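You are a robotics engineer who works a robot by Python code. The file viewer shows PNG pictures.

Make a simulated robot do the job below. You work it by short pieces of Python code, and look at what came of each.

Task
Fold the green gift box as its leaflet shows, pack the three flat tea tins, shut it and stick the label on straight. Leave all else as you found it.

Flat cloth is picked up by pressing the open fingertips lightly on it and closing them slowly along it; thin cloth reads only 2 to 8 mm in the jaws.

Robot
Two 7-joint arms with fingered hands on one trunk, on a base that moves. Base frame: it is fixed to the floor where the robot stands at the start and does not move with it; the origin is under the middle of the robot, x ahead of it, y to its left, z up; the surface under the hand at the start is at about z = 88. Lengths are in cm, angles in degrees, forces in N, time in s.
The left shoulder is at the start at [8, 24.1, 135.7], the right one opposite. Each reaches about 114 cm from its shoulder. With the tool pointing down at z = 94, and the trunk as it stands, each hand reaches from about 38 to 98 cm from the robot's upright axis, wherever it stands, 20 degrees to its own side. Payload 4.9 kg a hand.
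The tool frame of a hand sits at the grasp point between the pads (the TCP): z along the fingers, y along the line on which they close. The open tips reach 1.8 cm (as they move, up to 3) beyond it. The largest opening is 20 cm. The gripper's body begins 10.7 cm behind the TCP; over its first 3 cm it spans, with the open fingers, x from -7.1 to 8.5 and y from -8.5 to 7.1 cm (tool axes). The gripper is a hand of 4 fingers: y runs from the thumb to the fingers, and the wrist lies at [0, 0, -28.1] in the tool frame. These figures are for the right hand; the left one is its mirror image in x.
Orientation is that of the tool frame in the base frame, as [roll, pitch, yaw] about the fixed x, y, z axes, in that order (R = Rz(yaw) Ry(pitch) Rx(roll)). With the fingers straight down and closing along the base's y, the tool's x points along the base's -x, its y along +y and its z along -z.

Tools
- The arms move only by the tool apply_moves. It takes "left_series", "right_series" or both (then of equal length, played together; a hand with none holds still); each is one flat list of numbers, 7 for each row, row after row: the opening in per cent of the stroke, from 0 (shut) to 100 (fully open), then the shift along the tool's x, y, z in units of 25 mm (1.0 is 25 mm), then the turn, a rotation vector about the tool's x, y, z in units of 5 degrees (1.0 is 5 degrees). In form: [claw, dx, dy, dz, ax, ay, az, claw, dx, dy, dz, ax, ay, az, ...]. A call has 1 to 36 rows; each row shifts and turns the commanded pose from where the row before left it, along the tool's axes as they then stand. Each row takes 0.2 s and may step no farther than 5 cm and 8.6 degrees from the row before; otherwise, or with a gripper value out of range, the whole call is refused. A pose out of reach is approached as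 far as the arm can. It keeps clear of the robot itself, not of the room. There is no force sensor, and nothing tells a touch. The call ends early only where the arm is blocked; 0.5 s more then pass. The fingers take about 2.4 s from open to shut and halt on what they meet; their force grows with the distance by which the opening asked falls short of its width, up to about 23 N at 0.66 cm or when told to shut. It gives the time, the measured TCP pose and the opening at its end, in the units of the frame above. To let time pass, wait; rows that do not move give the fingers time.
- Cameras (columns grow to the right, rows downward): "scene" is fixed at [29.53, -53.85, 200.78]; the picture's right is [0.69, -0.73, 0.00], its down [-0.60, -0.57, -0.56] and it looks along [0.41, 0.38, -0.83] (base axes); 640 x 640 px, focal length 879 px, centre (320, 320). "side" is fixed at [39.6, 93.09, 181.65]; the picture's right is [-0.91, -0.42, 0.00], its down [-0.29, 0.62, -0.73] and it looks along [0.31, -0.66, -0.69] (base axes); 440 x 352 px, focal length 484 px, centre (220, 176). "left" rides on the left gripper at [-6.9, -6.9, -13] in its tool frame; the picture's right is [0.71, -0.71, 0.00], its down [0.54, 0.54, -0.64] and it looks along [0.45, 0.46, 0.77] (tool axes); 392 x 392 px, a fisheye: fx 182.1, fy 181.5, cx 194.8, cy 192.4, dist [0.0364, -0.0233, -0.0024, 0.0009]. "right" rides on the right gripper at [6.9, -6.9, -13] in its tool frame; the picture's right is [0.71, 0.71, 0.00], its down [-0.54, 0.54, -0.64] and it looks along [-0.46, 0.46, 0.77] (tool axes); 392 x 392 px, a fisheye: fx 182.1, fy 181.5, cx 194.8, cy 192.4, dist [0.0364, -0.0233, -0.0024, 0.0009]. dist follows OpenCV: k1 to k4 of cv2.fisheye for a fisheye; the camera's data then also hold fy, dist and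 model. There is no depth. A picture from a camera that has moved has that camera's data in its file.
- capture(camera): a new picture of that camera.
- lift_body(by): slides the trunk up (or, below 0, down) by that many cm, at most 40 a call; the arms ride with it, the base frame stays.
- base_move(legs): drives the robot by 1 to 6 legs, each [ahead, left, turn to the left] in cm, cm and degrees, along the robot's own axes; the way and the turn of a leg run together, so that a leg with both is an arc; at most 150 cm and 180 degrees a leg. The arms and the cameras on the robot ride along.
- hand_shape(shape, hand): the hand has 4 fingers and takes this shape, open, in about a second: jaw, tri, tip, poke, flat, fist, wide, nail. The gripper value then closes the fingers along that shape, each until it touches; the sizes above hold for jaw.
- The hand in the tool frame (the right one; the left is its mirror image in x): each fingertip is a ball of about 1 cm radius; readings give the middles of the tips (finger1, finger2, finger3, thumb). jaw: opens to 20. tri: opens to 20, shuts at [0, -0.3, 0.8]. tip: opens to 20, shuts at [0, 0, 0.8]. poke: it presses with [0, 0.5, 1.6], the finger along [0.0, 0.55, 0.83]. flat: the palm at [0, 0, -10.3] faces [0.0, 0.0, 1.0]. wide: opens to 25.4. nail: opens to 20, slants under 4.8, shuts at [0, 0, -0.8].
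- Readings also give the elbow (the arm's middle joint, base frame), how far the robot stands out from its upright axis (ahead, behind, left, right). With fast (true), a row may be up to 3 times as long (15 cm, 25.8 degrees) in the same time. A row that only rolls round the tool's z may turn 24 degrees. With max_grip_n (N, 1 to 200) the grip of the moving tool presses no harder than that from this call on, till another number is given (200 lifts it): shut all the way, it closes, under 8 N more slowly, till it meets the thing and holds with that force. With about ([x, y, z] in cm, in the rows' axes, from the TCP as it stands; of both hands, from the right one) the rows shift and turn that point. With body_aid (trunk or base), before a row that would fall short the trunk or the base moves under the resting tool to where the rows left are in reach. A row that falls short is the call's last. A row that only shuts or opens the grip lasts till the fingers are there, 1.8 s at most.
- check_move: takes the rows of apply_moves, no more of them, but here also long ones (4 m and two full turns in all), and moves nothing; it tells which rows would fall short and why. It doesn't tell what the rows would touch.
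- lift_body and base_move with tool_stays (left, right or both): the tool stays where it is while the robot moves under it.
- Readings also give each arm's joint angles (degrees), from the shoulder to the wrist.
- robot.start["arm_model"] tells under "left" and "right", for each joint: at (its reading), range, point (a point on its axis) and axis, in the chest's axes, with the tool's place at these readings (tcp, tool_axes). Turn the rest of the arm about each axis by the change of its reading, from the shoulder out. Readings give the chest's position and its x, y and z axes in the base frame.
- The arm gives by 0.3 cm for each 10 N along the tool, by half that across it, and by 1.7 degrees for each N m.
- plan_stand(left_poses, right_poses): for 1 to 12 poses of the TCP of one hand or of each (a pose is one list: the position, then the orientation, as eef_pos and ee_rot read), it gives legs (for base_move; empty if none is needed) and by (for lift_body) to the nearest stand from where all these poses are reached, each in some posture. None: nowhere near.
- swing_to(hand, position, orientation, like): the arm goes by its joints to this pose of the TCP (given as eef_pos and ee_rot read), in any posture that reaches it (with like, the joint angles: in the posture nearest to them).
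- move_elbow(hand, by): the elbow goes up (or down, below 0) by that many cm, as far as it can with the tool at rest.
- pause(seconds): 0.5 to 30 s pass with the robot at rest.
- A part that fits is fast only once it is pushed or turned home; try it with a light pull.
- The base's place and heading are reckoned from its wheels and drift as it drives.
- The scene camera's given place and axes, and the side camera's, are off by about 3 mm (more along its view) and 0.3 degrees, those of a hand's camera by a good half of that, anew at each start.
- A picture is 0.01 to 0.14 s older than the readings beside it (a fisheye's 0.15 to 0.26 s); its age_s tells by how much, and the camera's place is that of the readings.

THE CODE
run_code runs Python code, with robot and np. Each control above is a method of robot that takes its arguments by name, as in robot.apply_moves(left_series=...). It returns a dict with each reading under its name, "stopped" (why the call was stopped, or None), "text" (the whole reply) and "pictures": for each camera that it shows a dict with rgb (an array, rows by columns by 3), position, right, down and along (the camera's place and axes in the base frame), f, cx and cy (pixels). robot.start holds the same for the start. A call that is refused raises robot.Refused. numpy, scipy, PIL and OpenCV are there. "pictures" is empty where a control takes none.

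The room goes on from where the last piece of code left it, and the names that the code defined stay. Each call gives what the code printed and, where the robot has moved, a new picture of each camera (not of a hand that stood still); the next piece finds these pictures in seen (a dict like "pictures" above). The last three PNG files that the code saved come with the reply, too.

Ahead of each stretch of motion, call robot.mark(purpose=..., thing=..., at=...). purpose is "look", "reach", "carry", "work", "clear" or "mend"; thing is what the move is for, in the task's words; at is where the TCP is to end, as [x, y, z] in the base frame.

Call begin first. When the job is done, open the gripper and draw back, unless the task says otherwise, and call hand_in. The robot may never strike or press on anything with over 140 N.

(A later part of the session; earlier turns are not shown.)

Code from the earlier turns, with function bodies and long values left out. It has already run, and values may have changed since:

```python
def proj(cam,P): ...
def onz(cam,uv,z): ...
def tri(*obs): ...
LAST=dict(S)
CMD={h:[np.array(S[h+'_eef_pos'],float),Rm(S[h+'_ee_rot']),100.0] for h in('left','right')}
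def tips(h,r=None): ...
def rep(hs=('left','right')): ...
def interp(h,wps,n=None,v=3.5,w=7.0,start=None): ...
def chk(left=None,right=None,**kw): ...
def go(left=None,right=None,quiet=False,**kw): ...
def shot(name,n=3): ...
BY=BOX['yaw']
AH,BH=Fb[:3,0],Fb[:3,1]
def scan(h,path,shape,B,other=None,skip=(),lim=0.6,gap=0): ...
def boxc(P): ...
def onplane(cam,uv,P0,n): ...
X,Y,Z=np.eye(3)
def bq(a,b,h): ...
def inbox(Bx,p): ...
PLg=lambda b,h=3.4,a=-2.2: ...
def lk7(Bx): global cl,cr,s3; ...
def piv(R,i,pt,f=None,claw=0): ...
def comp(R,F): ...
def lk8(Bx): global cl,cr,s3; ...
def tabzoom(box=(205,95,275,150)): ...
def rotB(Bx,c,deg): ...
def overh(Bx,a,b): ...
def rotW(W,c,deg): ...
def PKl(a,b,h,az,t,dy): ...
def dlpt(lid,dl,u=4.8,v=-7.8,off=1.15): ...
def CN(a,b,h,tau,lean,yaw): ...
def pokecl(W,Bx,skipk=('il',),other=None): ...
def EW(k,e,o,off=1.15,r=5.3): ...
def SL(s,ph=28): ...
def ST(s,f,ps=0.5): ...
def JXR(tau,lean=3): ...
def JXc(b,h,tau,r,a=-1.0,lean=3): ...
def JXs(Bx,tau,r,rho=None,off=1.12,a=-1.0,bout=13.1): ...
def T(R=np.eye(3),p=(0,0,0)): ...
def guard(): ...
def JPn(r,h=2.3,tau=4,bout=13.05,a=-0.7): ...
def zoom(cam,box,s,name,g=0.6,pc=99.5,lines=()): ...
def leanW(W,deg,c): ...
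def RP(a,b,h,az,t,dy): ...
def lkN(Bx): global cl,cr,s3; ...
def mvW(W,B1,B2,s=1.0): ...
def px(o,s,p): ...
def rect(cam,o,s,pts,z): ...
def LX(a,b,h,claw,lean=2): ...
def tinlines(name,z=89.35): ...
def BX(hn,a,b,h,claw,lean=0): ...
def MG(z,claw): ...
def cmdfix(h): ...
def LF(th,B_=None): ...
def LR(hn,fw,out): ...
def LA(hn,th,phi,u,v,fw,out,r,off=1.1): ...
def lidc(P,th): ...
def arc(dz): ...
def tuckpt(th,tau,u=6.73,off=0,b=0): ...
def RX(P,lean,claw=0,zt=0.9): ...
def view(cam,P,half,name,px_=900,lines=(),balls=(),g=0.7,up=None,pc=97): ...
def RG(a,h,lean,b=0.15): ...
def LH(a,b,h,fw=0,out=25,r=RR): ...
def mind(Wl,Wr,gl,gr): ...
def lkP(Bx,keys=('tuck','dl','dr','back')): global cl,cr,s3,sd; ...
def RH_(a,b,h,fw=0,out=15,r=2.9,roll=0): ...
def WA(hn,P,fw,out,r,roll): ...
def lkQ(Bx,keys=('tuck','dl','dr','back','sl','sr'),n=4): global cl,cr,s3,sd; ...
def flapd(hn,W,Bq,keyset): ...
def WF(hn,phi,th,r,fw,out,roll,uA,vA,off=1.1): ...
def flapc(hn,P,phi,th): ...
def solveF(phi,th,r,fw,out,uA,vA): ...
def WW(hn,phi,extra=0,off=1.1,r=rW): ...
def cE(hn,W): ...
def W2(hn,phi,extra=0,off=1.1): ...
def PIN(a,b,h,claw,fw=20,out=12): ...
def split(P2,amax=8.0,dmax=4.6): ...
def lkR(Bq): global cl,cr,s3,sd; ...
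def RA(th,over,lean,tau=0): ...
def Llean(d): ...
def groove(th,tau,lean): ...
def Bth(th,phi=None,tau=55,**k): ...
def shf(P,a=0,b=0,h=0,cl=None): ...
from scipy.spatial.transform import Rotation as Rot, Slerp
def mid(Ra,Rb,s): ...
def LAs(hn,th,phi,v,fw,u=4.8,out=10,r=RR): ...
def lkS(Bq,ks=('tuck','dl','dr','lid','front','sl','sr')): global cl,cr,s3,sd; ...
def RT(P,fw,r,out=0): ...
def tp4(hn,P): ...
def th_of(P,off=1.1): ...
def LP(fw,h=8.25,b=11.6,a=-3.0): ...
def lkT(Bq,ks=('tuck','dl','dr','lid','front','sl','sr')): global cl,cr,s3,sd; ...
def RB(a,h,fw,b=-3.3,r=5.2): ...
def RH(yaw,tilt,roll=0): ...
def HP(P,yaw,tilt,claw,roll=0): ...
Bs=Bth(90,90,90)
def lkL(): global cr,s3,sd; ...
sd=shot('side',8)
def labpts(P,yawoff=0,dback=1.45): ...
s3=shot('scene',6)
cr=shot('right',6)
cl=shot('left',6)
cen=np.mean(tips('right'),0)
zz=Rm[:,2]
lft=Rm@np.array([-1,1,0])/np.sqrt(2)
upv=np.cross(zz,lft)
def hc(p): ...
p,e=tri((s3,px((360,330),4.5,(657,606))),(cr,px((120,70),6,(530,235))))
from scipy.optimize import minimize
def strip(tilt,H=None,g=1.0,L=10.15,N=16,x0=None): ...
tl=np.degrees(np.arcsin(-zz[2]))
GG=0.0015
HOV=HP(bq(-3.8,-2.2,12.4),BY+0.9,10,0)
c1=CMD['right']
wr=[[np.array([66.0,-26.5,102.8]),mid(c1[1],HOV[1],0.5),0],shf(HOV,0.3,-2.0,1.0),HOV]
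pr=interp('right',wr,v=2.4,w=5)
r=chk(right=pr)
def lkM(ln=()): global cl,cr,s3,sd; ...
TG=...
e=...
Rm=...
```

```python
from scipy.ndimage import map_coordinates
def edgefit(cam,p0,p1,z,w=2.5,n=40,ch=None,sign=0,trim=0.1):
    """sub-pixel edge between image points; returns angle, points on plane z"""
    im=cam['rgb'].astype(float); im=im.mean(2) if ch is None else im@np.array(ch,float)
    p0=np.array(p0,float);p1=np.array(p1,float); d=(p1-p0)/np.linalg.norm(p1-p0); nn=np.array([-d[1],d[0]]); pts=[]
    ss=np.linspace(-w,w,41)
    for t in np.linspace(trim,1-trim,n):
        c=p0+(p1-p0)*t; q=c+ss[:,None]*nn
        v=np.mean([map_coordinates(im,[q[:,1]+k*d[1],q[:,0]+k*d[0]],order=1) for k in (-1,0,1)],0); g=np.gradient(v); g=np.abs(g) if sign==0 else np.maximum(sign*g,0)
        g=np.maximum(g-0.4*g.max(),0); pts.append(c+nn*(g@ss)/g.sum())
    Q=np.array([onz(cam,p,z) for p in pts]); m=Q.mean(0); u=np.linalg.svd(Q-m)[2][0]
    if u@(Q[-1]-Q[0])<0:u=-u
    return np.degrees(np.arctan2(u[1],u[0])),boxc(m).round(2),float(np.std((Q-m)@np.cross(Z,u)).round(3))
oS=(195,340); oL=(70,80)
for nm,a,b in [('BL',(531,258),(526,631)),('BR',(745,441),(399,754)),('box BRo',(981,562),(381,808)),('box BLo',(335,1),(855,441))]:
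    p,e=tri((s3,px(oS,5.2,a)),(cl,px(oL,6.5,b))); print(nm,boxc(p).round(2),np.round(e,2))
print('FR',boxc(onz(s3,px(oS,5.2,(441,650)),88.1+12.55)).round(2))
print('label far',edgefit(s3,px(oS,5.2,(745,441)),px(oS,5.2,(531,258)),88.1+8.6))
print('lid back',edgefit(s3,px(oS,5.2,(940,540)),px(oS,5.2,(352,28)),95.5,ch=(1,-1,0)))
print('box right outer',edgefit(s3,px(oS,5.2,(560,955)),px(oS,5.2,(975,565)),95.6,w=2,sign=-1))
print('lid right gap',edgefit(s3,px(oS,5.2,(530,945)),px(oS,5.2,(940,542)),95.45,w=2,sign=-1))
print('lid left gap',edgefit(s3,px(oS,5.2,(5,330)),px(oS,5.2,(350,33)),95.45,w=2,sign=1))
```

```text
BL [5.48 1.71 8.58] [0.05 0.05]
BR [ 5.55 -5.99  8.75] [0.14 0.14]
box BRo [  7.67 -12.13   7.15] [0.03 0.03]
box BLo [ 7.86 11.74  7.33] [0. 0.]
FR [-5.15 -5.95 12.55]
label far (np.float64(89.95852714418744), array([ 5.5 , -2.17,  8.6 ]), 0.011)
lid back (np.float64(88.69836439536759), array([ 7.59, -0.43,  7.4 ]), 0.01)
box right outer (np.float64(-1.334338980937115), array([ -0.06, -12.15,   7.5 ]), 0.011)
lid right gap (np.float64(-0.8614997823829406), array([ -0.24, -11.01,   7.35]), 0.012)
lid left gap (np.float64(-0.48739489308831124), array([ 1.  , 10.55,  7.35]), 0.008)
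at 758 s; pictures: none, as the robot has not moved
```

```python
YW=BY+0.45
pr=[HP(bq(a,-2.25,h),YW,t,0) for a,h,t in [(-3.66,12.1,10),(-3.62,11.6,10),(-3.62,11.2,10),(-3.72,10.95,11.5),(-3.83,10.72,13.5),(-3.95,10.45,16),(-4.04,10.2,19),(-4.1,10.02,21),(-4.1,9.97,22)]]
def LV(a,b,h,claw=0,out=0,fw=0): R=LR('left',fw,out); return [bq(a,b,h)-R@np.array([0,0,0.8]),R,claw]
LW=LV(4.2,6.5,15.5,0,3,0)
pl=interp('left',[LW],n=len(pr))
print([round(float(mind(a,b,a[2]*.2,0.8)[0]),1) for a,b in zip(pl,pr)], mind(LV(4.2,-2.25,8.4),pr[-1],0,0.8))
scan('right',pr,'jaw',Bs,gap=0.3,lim=0.6)
r=chk(left=pl,right=pr)
if 'every row' in r['text']:
    robot.mark(purpose='carry',thing='label',at=pr[-1][0].round(1).tolist())
    go(left=pl,right=pr,max_grip_n=8)
    TG=np.array([bq(-0.1+da,-2.25+db,7.35) for da,db in [(-5.78,3.83),(-5.78,-3.83),(5.78,-3.83),(5.78,3.83),(-5.78,3.83)]])
    lkM([TG])
```

```text
[11.3, 11.1, 10.8, 10.5, 10.2, 10.0, 9.7, 9.5, 9.3] (np.float64(2.9), 'f1', 'th_tip')
every row is in reach
left fingertips at the last pose, as now bent (base frame): [[63.3, -6.6, 103.6], [69.4, -12.9, 104.0], [75.6, -6.8, 103.7], [69.6, -0.5, 103.3]]
right fingertips at the last pose, as now bent (base frame): [[60.8, -16.2, 97.4], [60.7, -14.6, 97.3], [61.4, -14.7, 98.8], [61.2, -16.3, 98.8]]
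t 760.1 stopped None
left jaw p [ 69.5   -6.73 104.52] err [0.04 0.1  0.12] rerr [-0.31 -0.49 -0.2 ] gap 0.34 q [11.1, 100.0, -117.2, 86.8, 103.3, -60.5, -21.0] elb [52.37, 29.23, 150.31]
   tips tool [[-1.31, -0.04, 0.93], [0.02, 1.24, 0.95], [1.4, -0.03, 0.9], [0.04, -1.16, 0.77]]
   tips base [[68.2, -6.72, 103.58], [69.5, -8.02, 103.64], [70.91, -6.78, 103.63], [69.57, -5.62, 103.68]]
right jaw p [ 60.27 -15.41  98.23] err [ 0.    0.06 -0.14] rerr [ 0.22  0.2  -0.08] gap 0.43 q [59.5, 60.6, -136.1, 129.1, -30.8, -84.3, -36.1] elb [29.67, -54.69, 119.66]
   tips tool [[1.08, 0.03, 0.86], [-0.02, 1.14, 0.79], [-1.11, 0.02, 0.77], [0.04, -1.1, 0.74]]
   tips base [[60.76, -16.15, 97.18], [60.71, -14.59, 97.2], [61.28, -14.62, 98.66], [61.23, -16.23, 98.64]]
R [-4.12 -2.17  9.82] L [[2.93, 6.64, 15.48], [4.26, 5.35, 15.54], [5.64, 6.62, 15.53], [4.29, 7.76, 15.58]]
at 760 s; pictures: scene, right, left, side, c.png, a.png, b.png
```

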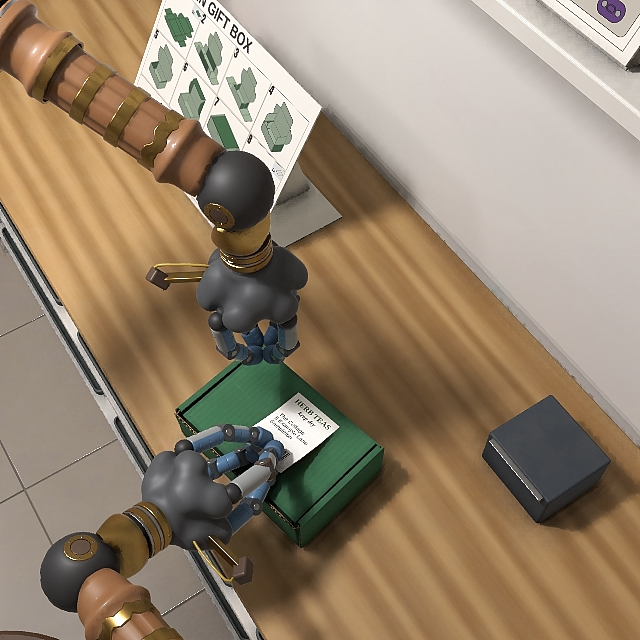

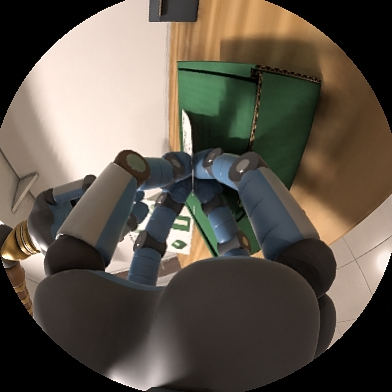

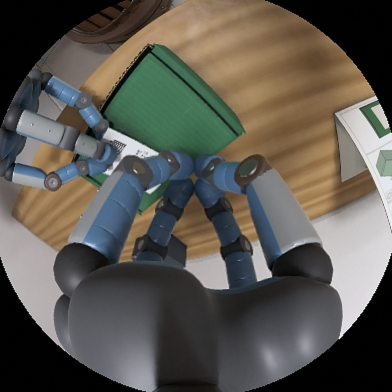

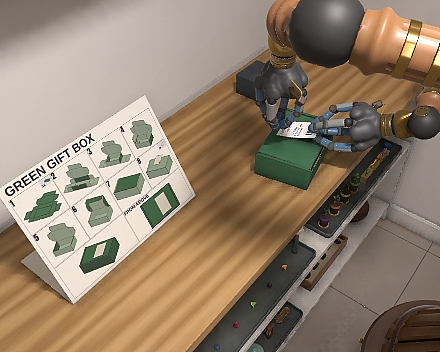

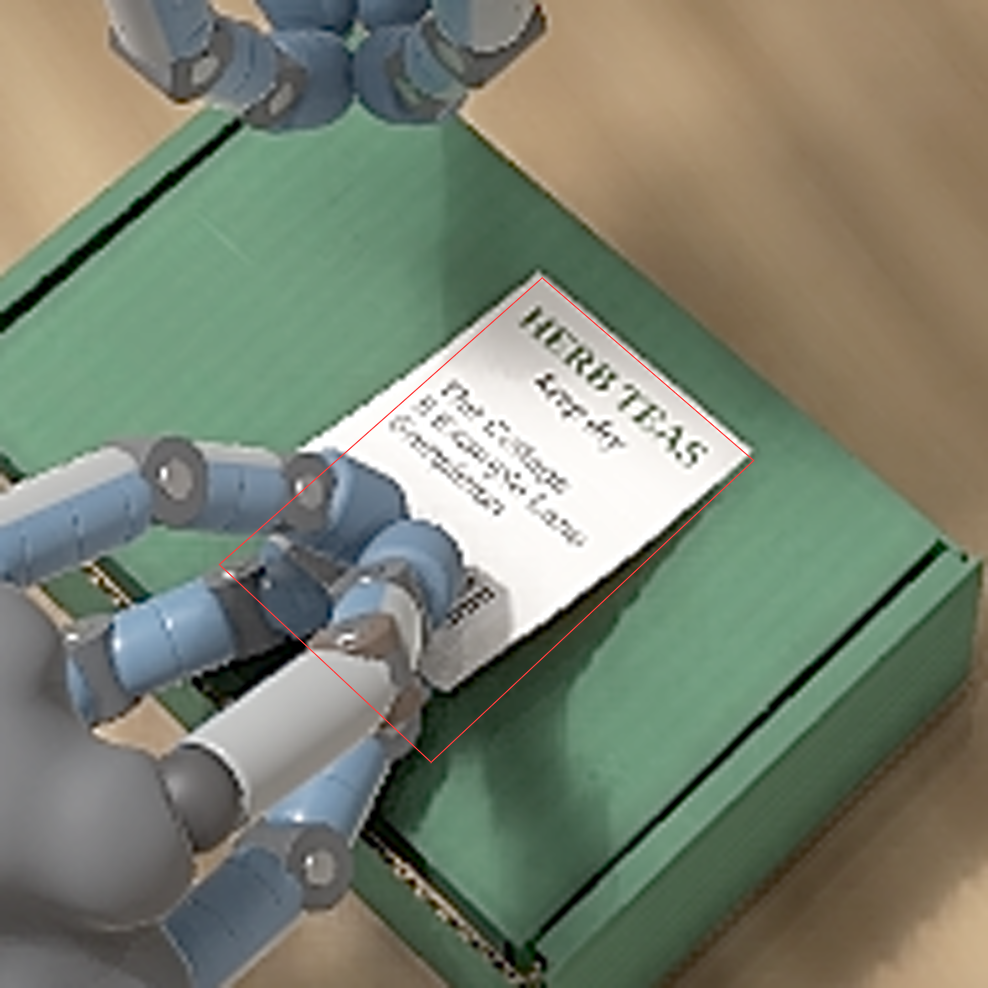

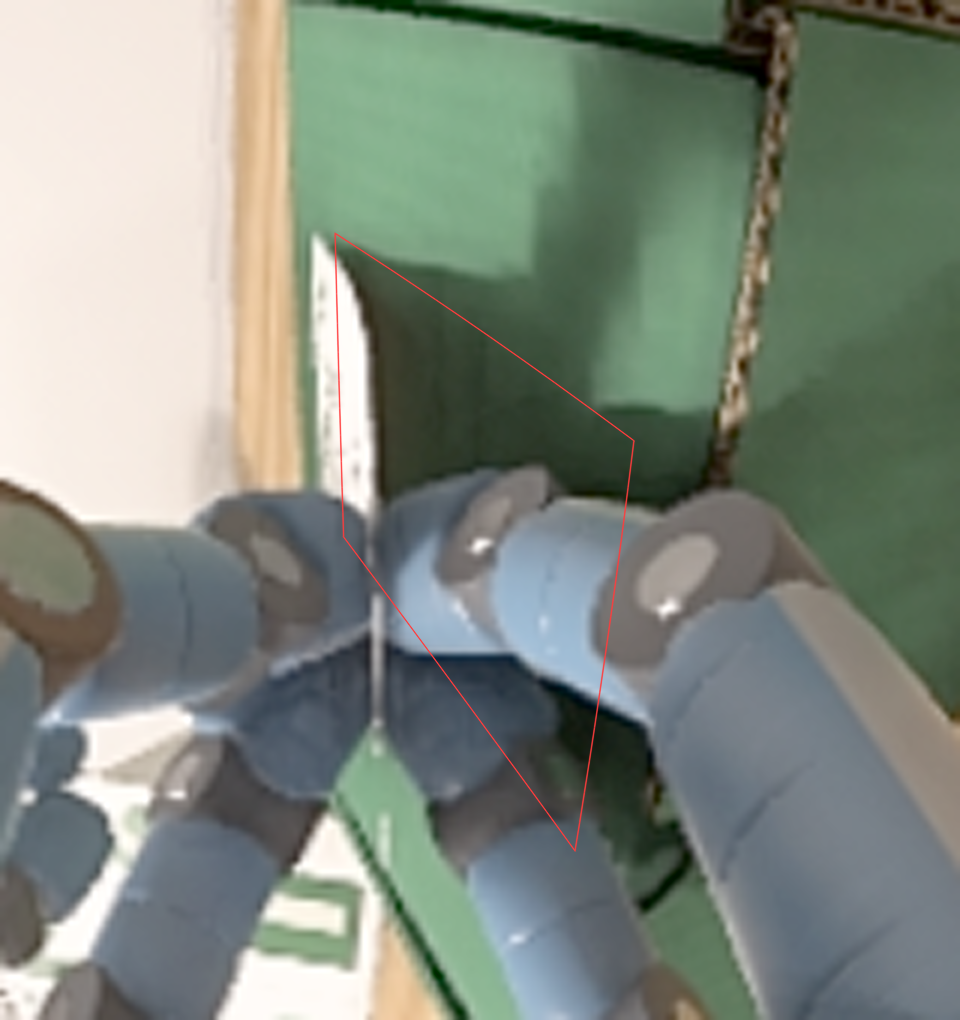

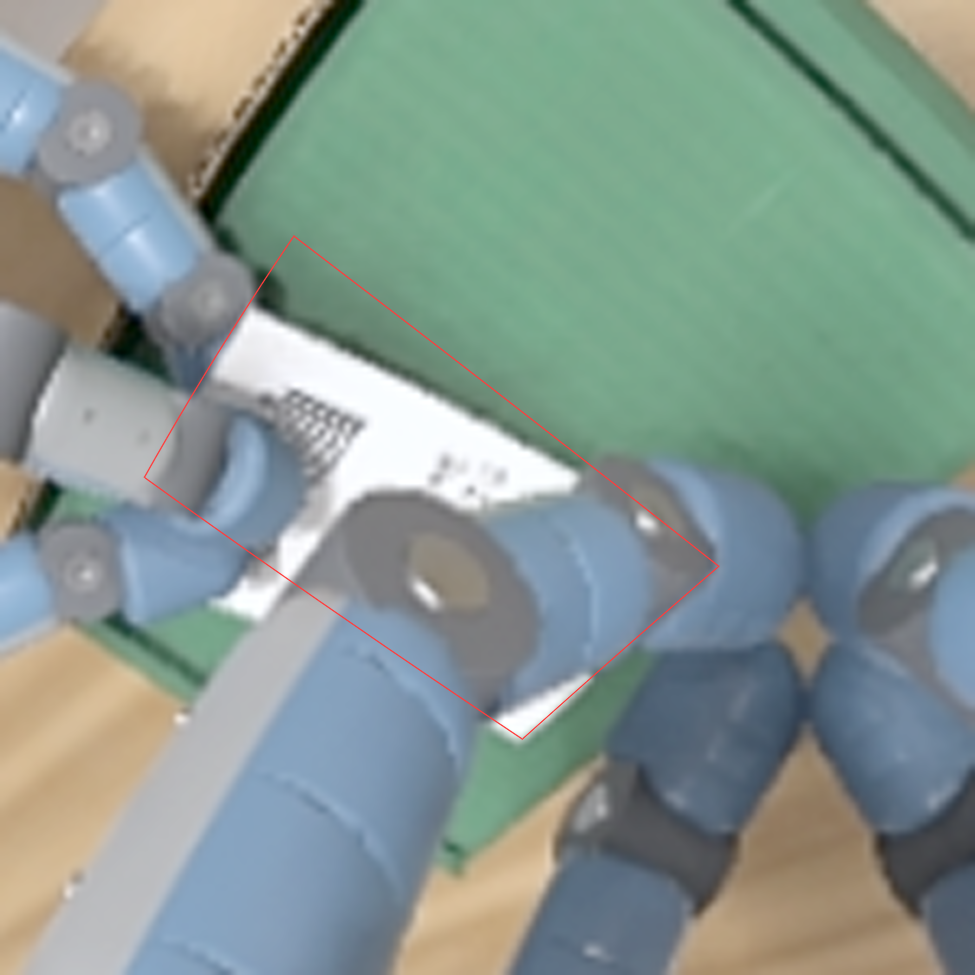

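```python
e1=edgefit(s3,px(oS,5.2,(753,456)),px(oS,5.2,(540,270)),95.5); e2=edgefit(s3,px(oS,5.2,(940,540)),px(oS,5.2,(470,128)),95.5,ch=(1,-1,0))
print('label far',e1); print('lid back',e2)
print('FR',boxc(onz(s3,px(oS,5.2,(447,693)),88.1+9.82+1.5*np.sin(np.radians(22)))).round(2),'BR',boxc(onz(s3,px(oS,5.2,(753,456)),95.5)).round(2),'BL',boxc(onz(s3,px(oS,5.2,(540,270)),95.5)).round(2))
pl=interp('left',[LV(4.15,-0.5,12.0,0,1,0),LV(4.1,-2.33,9.6,0,0,0)],v=2.4)+[LV(4.1,-2.33,h) for h in (9.0,8.6,8.35,8.15)]
print([round(float(mind(a,CMD['right'],0,0.8)[0]),1) for a in pl])
r=chk(left=pl)
if 'every row' in r['text'] and abs(e1[0]-e2[0])<1.5:
    robot.mark(purpose='work',thing='label, far end',at=pl[-1][0].round(1).tolist())
    go(left=pl)
    lkM([TG])
```

```text
label far (np.float64(89.67962873283359), array([ 5.79, -2.16,  7.4 ]), 0.008)
lid back (np.float64(88.77340522760524), array([ 7.58, -2.6 ,  7.4 ]), 0.007)
FR [-5.19 -6.09 10.38] BR [ 5.75 -6.01  7.4 ] BL [5.8  1.76 7.4 ]
[8.6, 7.2, 6.1, 5.3, 4.8, 4.0, 3.5, 3.2, 2.9, 2.8, 2.7]
every row is in reach
left fingertips at the last pose, as now bent (base frame): [[68.0, -15.6, 96.3], [69.3, -16.8, 96.3], [70.6, -15.6, 96.3], [69.3, -14.4, 96.4]]
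t 762.8 stopped None
left jaw p [ 69.31 -15.73  97.7 ] err [ 0.1  -0.03  0.65] rerr [-0.41 -0.59 -0.4 ] gap 0.0 q [-2.5, 91.8, -119.4, 71.7, 101.3, -62.1, -20.1] elb [52.71, 18.18, 143.96]
   tips tool [[-1.08, -0.01, 0.98], [-0.08, 1.06, 1.02], [1.04, -0.11, 1.04], [-0.01, -1.04, 0.98]]
   tips base [[68.24, -15.7, 96.71], [69.21, -16.8, 96.69], [70.36, -15.65, 96.67], [69.34, -14.7, 96.71]]
R [-4.12 -2.12  9.76] L [[3.13, -2.35, 8.61], [4.12, -3.42, 8.59], [5.25, -2.26, 8.57], [4.21, -1.32, 8.61]]
at 769 s; pictures: scene, left, side, c.png, a.png, b.png
```

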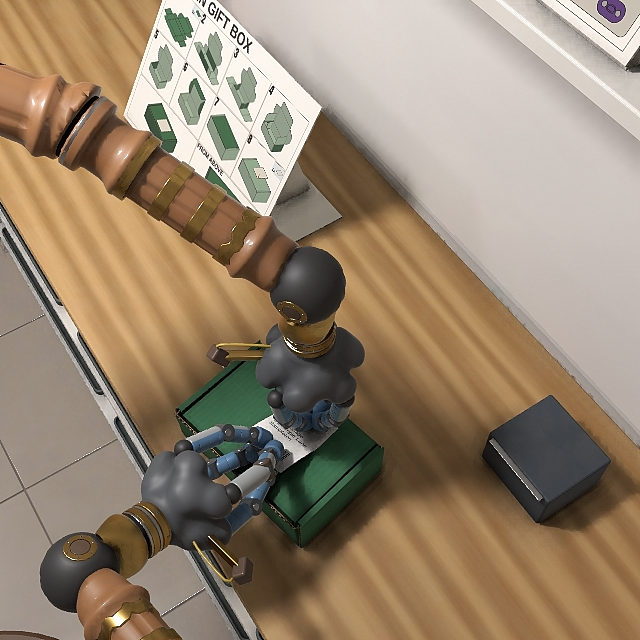

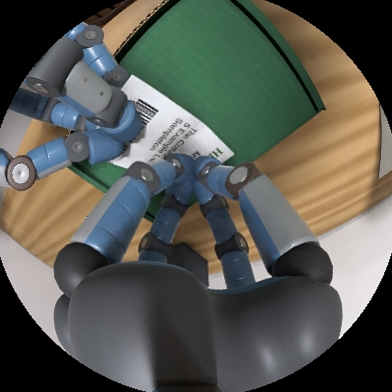

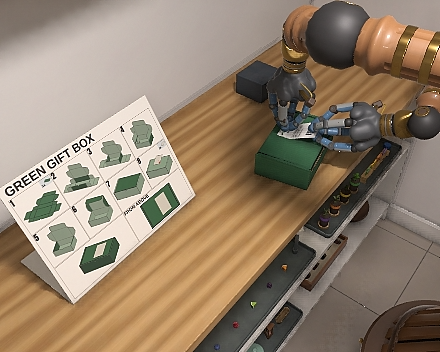

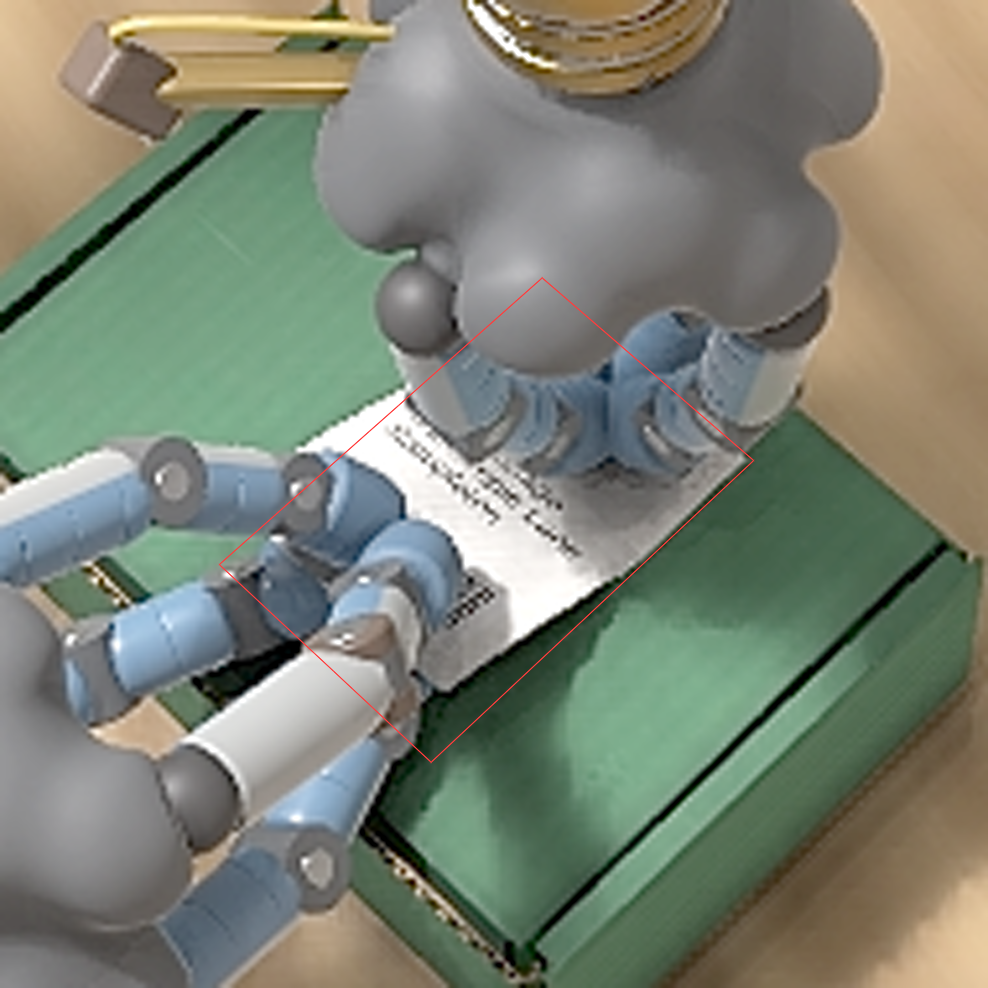

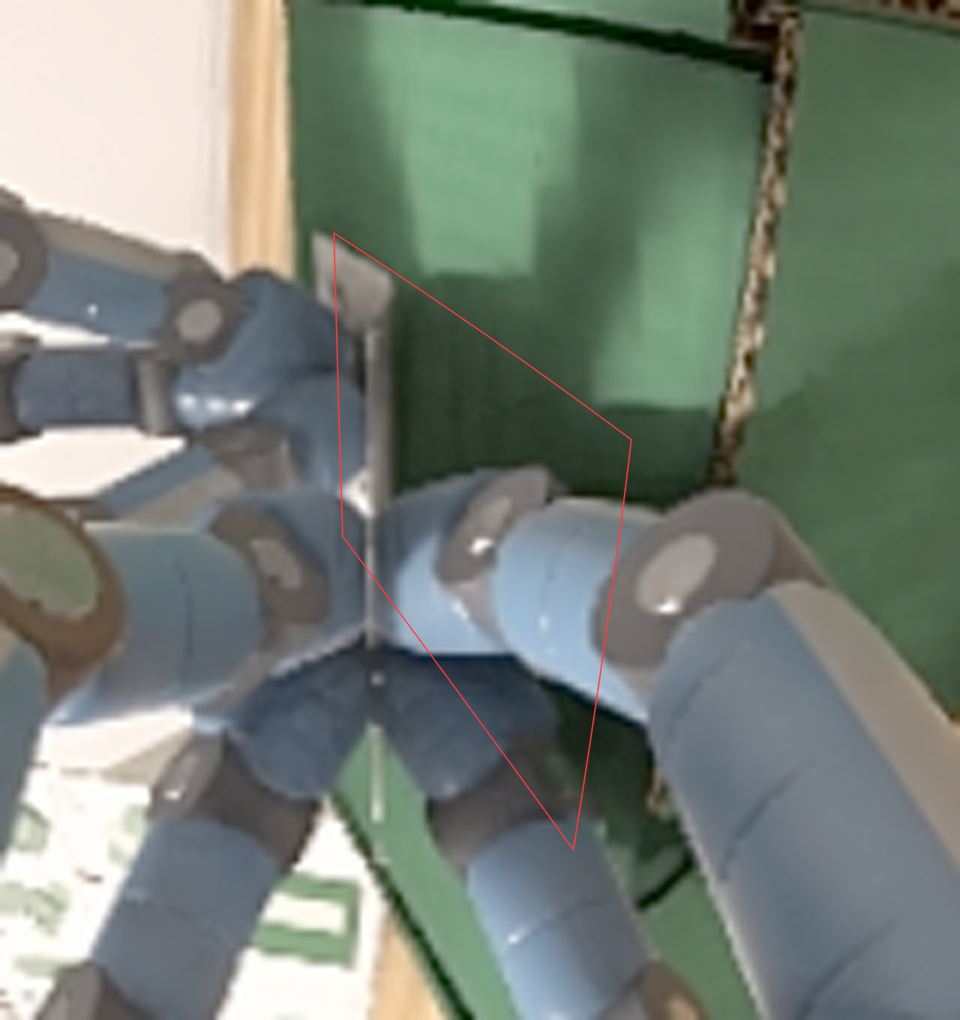

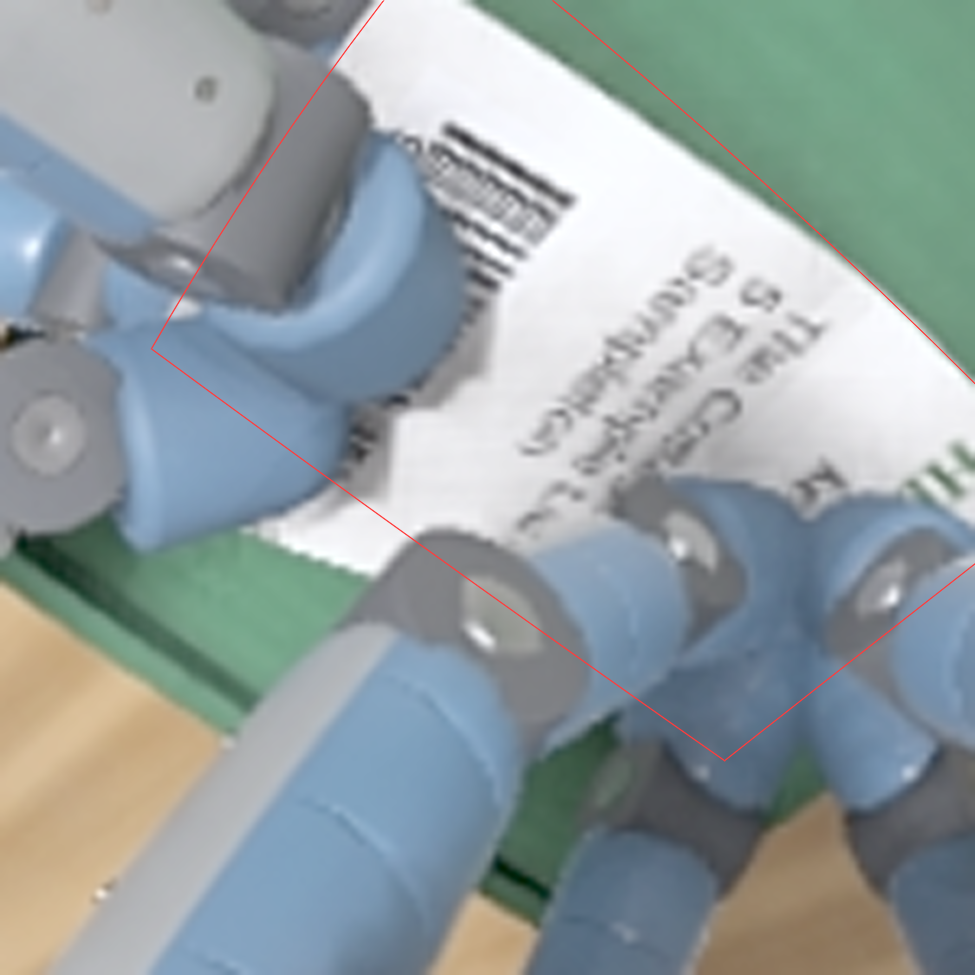

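```python
c1=CMD['right']; ax=c1[1][:,2]
def back(d,up,cl_): return [c1[0]-d*ax+up*Z,c1[1],cl_]
pr=[back(0,0.1,8),back(0,0.25,9),back(0,0.3,9),back(0.4,0.3,9),back(1.0,0.2,9),back(1.8,0.0,9),back(2.8,-0.2,10),back(4.0,-0.2,12),back(5.2,0,14)]
scan('right',pr,'jaw',Bs,gap=None,lim=0.3)
r=chk(right=pr)
if 'every row' in r['text']:
    robot.mark(purpose='clear',thing='label',at=pr[-1][0].round(1).tolist())
    go(right=pr)
    lkM([TG])
```

```text
every row is in reach
right fingertips at the last pose, as now bent (base frame): [[55.9, -16.2, 99.3], [56.0, -14.6, 99.3], [56.5, -14.6, 100.8], [56.5, -16.2, 100.8]]
t 773.1 stopped None
right jaw p [ 55.4  -15.42 100.26] err [-0.05  0.   -0.06] rerr [ 0.22  0.2  -0.08] gap 2.9 q [61.2, 60.4, -141.0, 135.0, -34.4, -89.7, -36.9] elb [28.23, -55.51, 119.74]
   tips tool [[2.43, -0.15, 0.8], [-0.05, 2.36, 0.81], [-2.32, 0.04, 0.88], [0.03, -2.2, 0.75]]
   tips base [[55.51, -17.24, 98.46], [55.55, -13.71, 98.45], [56.84, -13.77, 101.43], [56.66, -17.02, 101.39]]
R [-8.97 -2.29 11.83] L [[3.16, -2.37, 8.62], [4.16, -3.44, 8.6], [5.28, -2.28, 8.58], [4.24, -1.35, 8.62]]
at 773 s; pictures: scene, right, side, c.png, a.png, b.png
```

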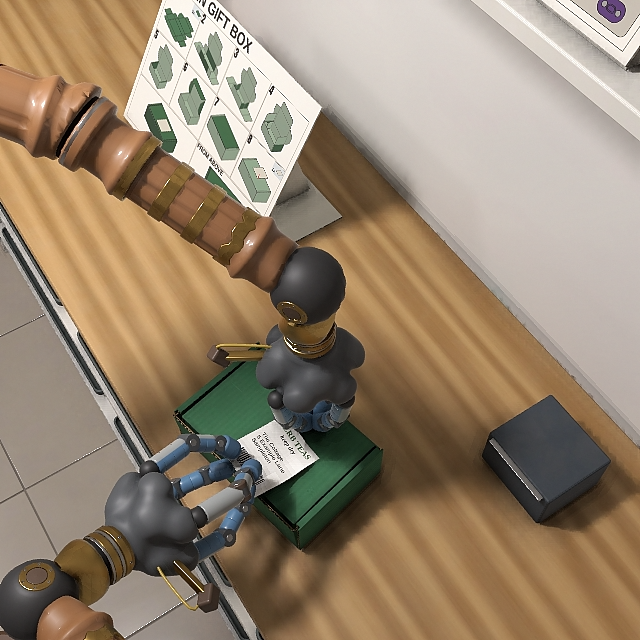

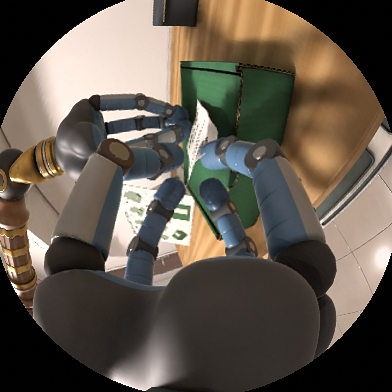

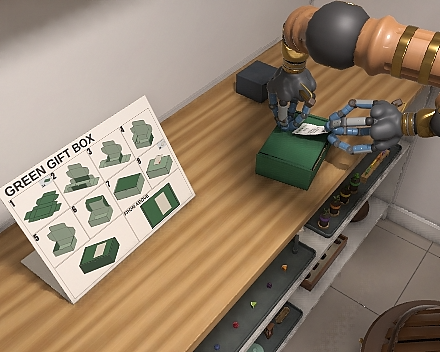

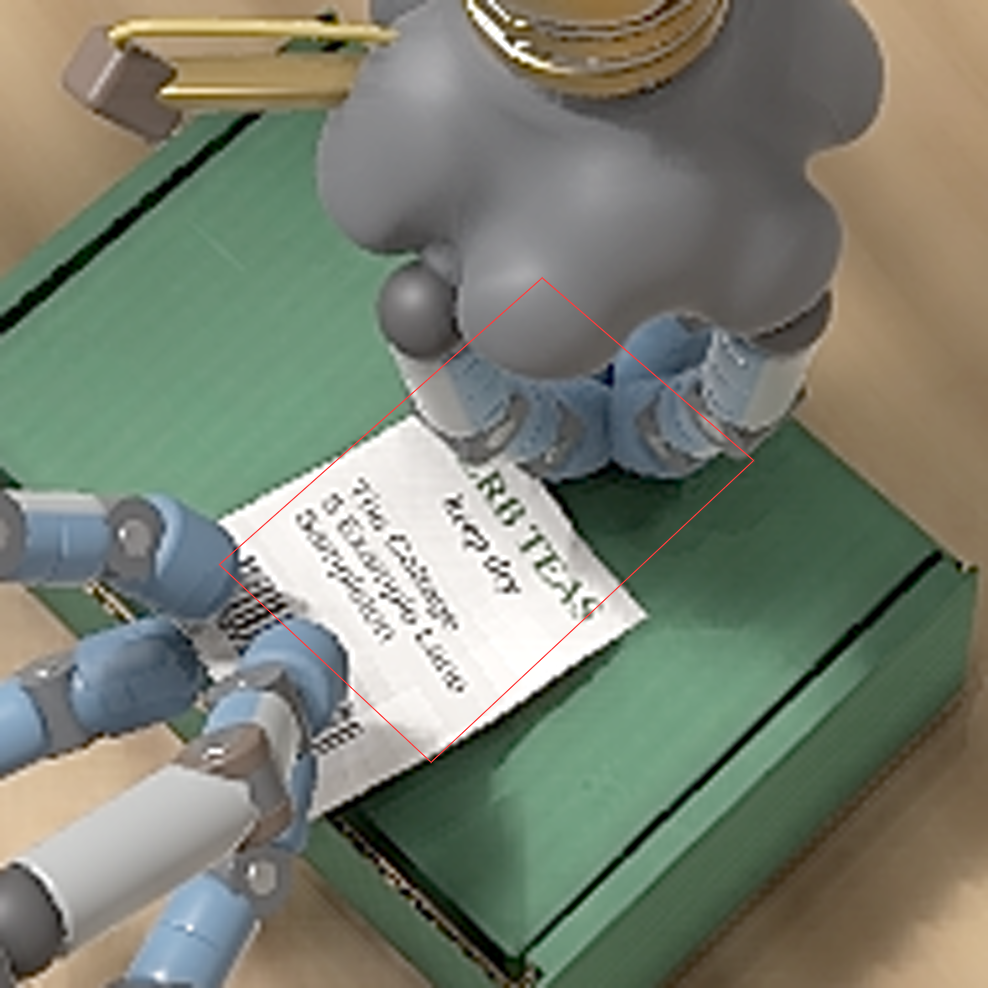

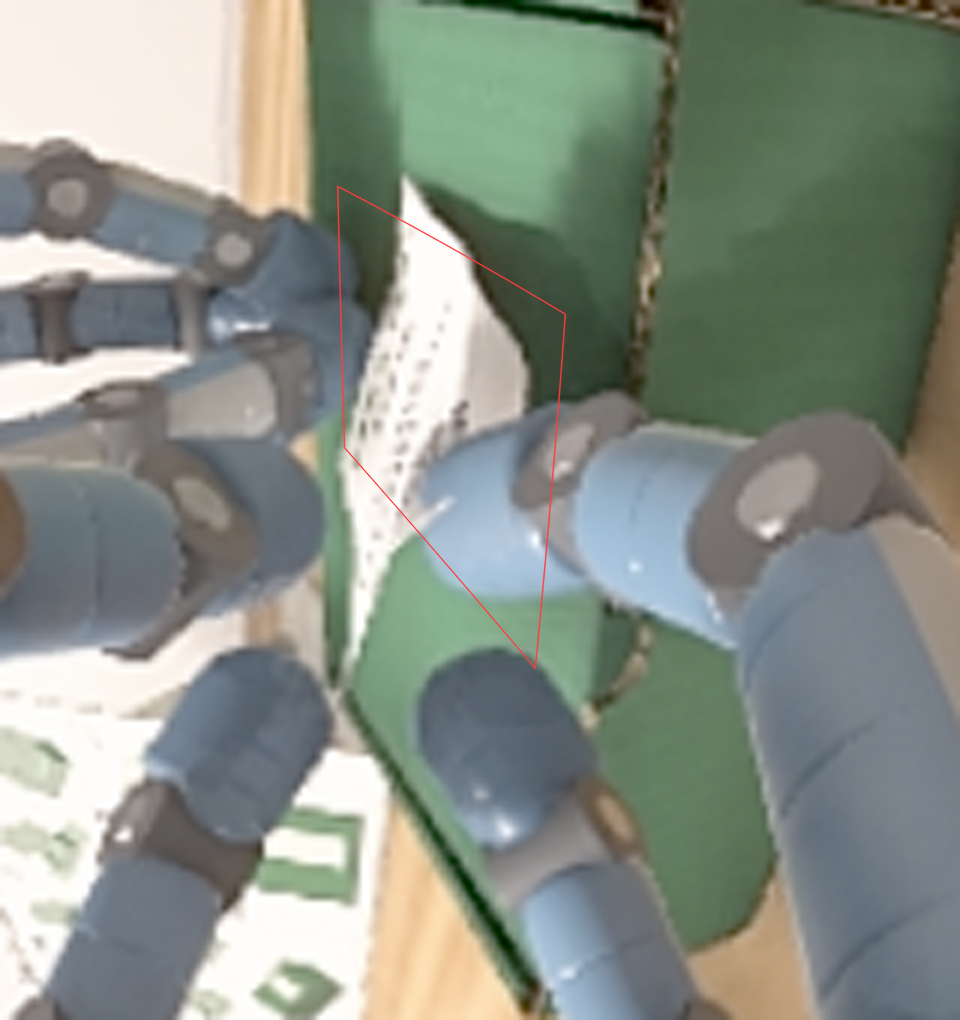

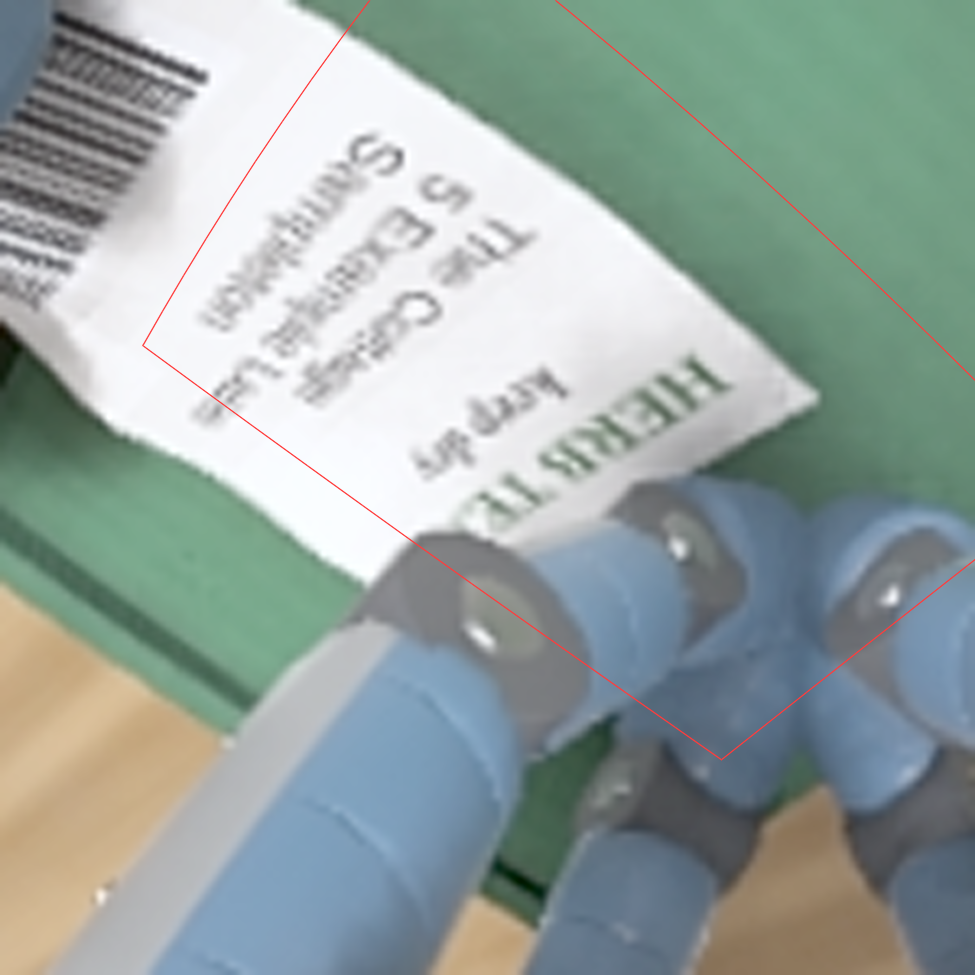

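```python
s3=shot('scene',16); cr=shot('right',16); cl=shot('left',16); sd=shot('side',16)
zoom(cr,(170,90,250,200),10,'a.png',g=0.9); zoom(s3,(205,405,330,515),8,'c.png',g=1.0); zoom(cl,(20,30,210,190),5.5,'b.png',g=1.0)
print([boxc(p).round(2).tolist() for p in tips('right')])
print(LAST['text'])
```

```text
[[-9.57, -4.11, 10.36], [-9.59, -0.58, 10.35], [-8.3, -0.62, 13.33], [-8.43, -3.86, 13.29]]
time_s: 773.1
left_eef_pos: [69.34, -15.75, 97.71]
left_ee_rot: [179.5, -0.6, -1.4]
left_finger_gap: 0.0
left_shape: jaw
left_fingertips: [[-1.08, -0.01, 0.98], [-0.08, 1.06, 1.02], [1.04, -0.11, 1.04], [-0.01, -1.04, 0.98]]
left_joint angles: [-2.6, 91.8, -119.4, 71.6, 101.3, -62.1, -20.2]
left_elbow: [52.55, 18.55, 143.87]
right_eef_pos: [55.4, -15.42, 100.26]
right_ee_rot: [-120.1, 41.1, -111.4]
right_finger_gap: 2.9
right_shape: jaw
right_fingertips: [[2.43, -0.15, 0.8], [-0.05, 2.36, 0.81], [-2.32, 0.04, 0.88], [0.03, -2.2, 0.75]]
right_joint angles: [61.2, 60.4, -141.0, 135.0, -34.4, -89.7, -36.9]
right_elbow: [28.23, -55.51, 119.74]
right joints allow a turn about the tool's z of: [240.0, -160.0]
trunk travel left (down, up): [-46.2, 37.8]
robot x, y, heading: [0.24, -0.18, -0.2]
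stands out: [76.3, 30.0, 32.0, 63.5]
chest position: [0.45, -0.25, 144.79]
chest axes: [[1.0, 0.0, -0.0034], [0.0001, 1.0, 0.0016], [0.0034, -0.0016, 1.0]]
at 773 s; pictures: a.png, c.png, b.png
```

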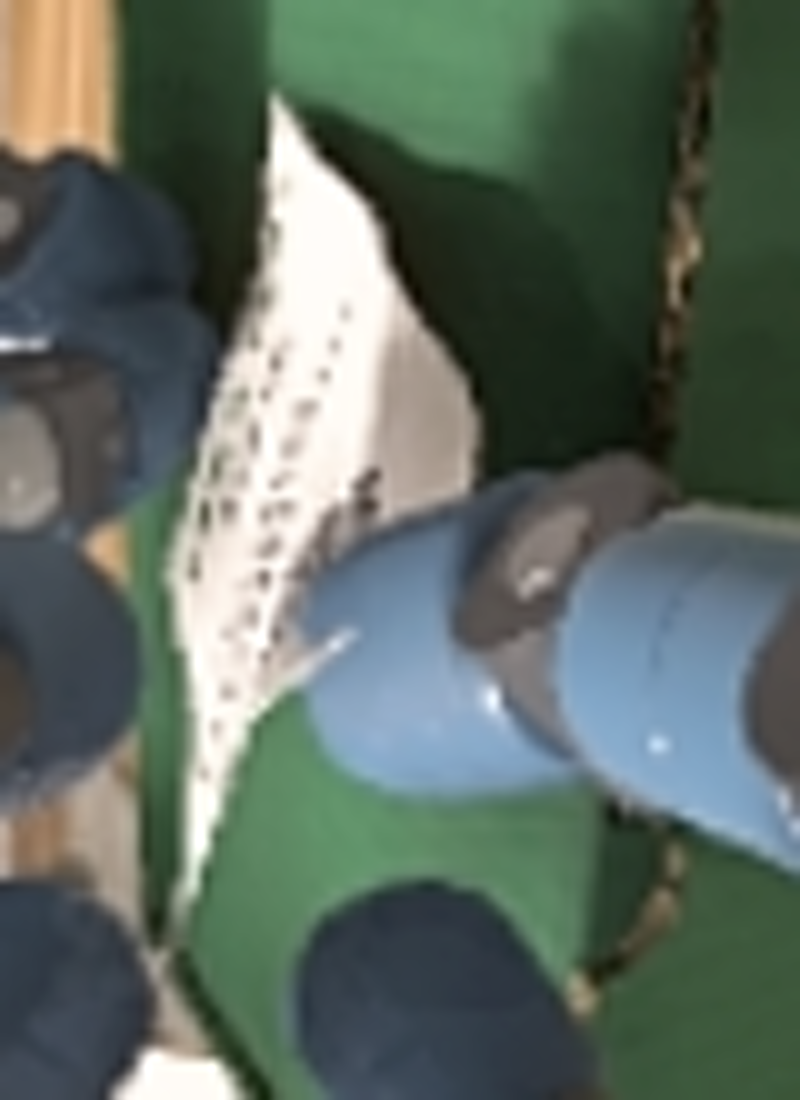

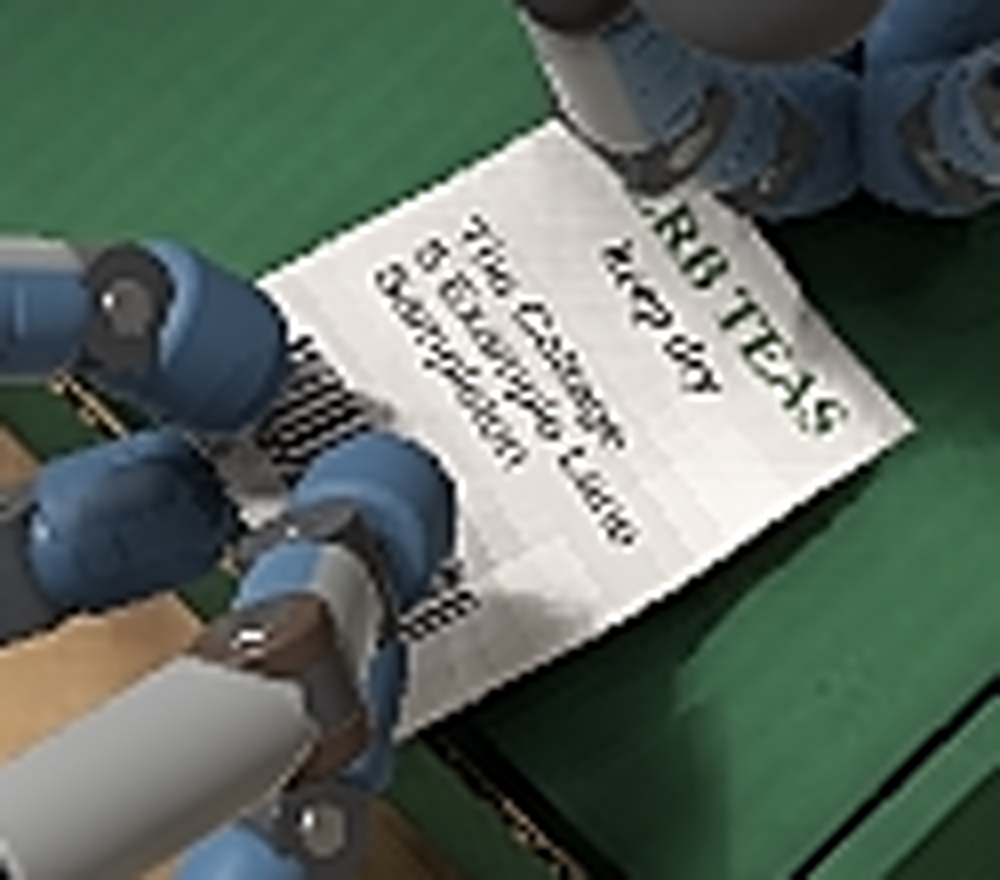

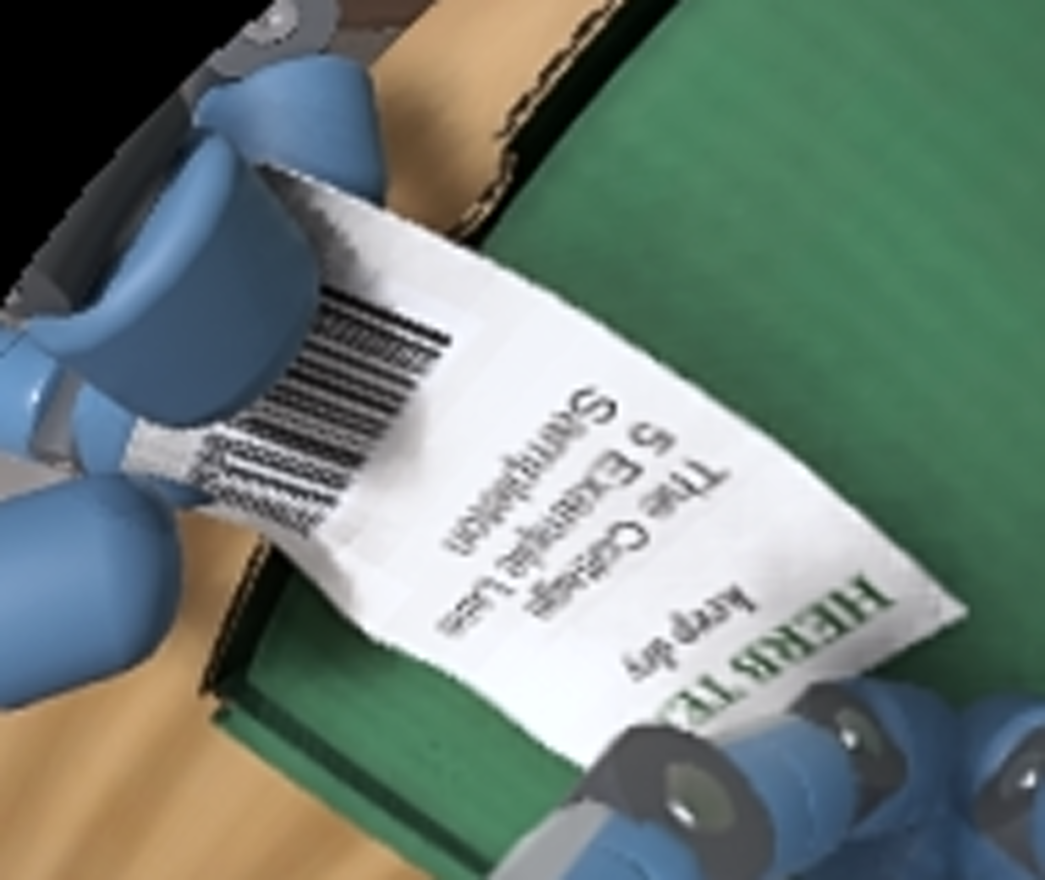

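```python
oR=((170,90),10); oS2=((205,405),8); oL2=((20,30),5.5)
def T3(nm,s=None,r=None,l=None):
    ob=[]
    if s: ob.append((s3,px(*oS2,s)))
    if r: ob.append((cr,px(*oR,r)))
    if l: ob.append((cl,px(*oL2,l)))
    p,e=tri(*ob); print(nm,boxc(p).round(2),np.round(e,2)); return p
T3('BR',s=(917,427),r=(275,93))
T3('BL',s=(556,118),l=(967,610))
T3('FL',r=(165,955),l=(258,165))
T3('T of The',s=(468,222),l=(722,470))
T3('S of Sampleton',s=(388,272),l=(598,397))
T3('n of Sampleton',s=(515,462),l=(452,545))
T3('e of Lane',s=(625,535),l=(450,625))
T3('barcode TL',s=(303,338),l=(452,340))
T3('barcode TR',s=(478,598),l=(312,535))
T3('y of dry',s=(712,388),l=(632,668))
T3('edge in finger',r=(352,633),l=(128,440))
print([[((proj(c,p)+0.5-np.array(o[0]))*o[1]).round(0).tolist() for p in tips('right')] for c,o in ((cr,oR),(cl,oL2),(s3,oS2))])
view(cl,tips('right')[0],4,'b.png',balls=[tips('right')[0]],g=1.0); view(cr,tips('right')[0],4,'a.png',balls=[tips('right')[0]],g=1.0); view(sd,tips('right')[0]+3*AH,9,'c.png',balls=[tips('right')[0]],g=1.0)
```

```text
BR [ 0.6  -7.27  7.6 ] [0.02 0.02]
BL [0.75 0.51 9.05] [0.77 0.77]
FL [-8.37 -0.06 12.39] [0.81 0.81]
T of The [-2.46 -0.13  9.54] [0.08 0.08]
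S of Sampleton [-4.26 -0.14 10.26] [0.04 0.04]
n of Sampleton [-4.89 -3.68  9.41] [0.03 0.03]
e of Lane [-4.33 -5.52  8.54] [0. 0.]
barcode TL [-6.15 -0.34 10.97] [0.11 0.11]
barcode TR [-6.94 -4.97  9.49] [0.04 0.04]
y of dry [-1.38 -4.49  7.95] [0.03 0.03]
edge in finger [-9.7  -4.7  11.08] [0.31 0.31]
[[[436.0, 704.0], [417.0, 1017.0], [86.0, 1010.0], [72.0, 732.0]], [[176.0, 416.0], [275.0, 202.0], [195.0, 296.0], [103.0, 524.0]], [[317.0, 650.0], [163.0, 505.0], [210.0, 371.0], [348.0, 513.0]]]
at 773 s; pictures: b.png, a.png, c.png
```

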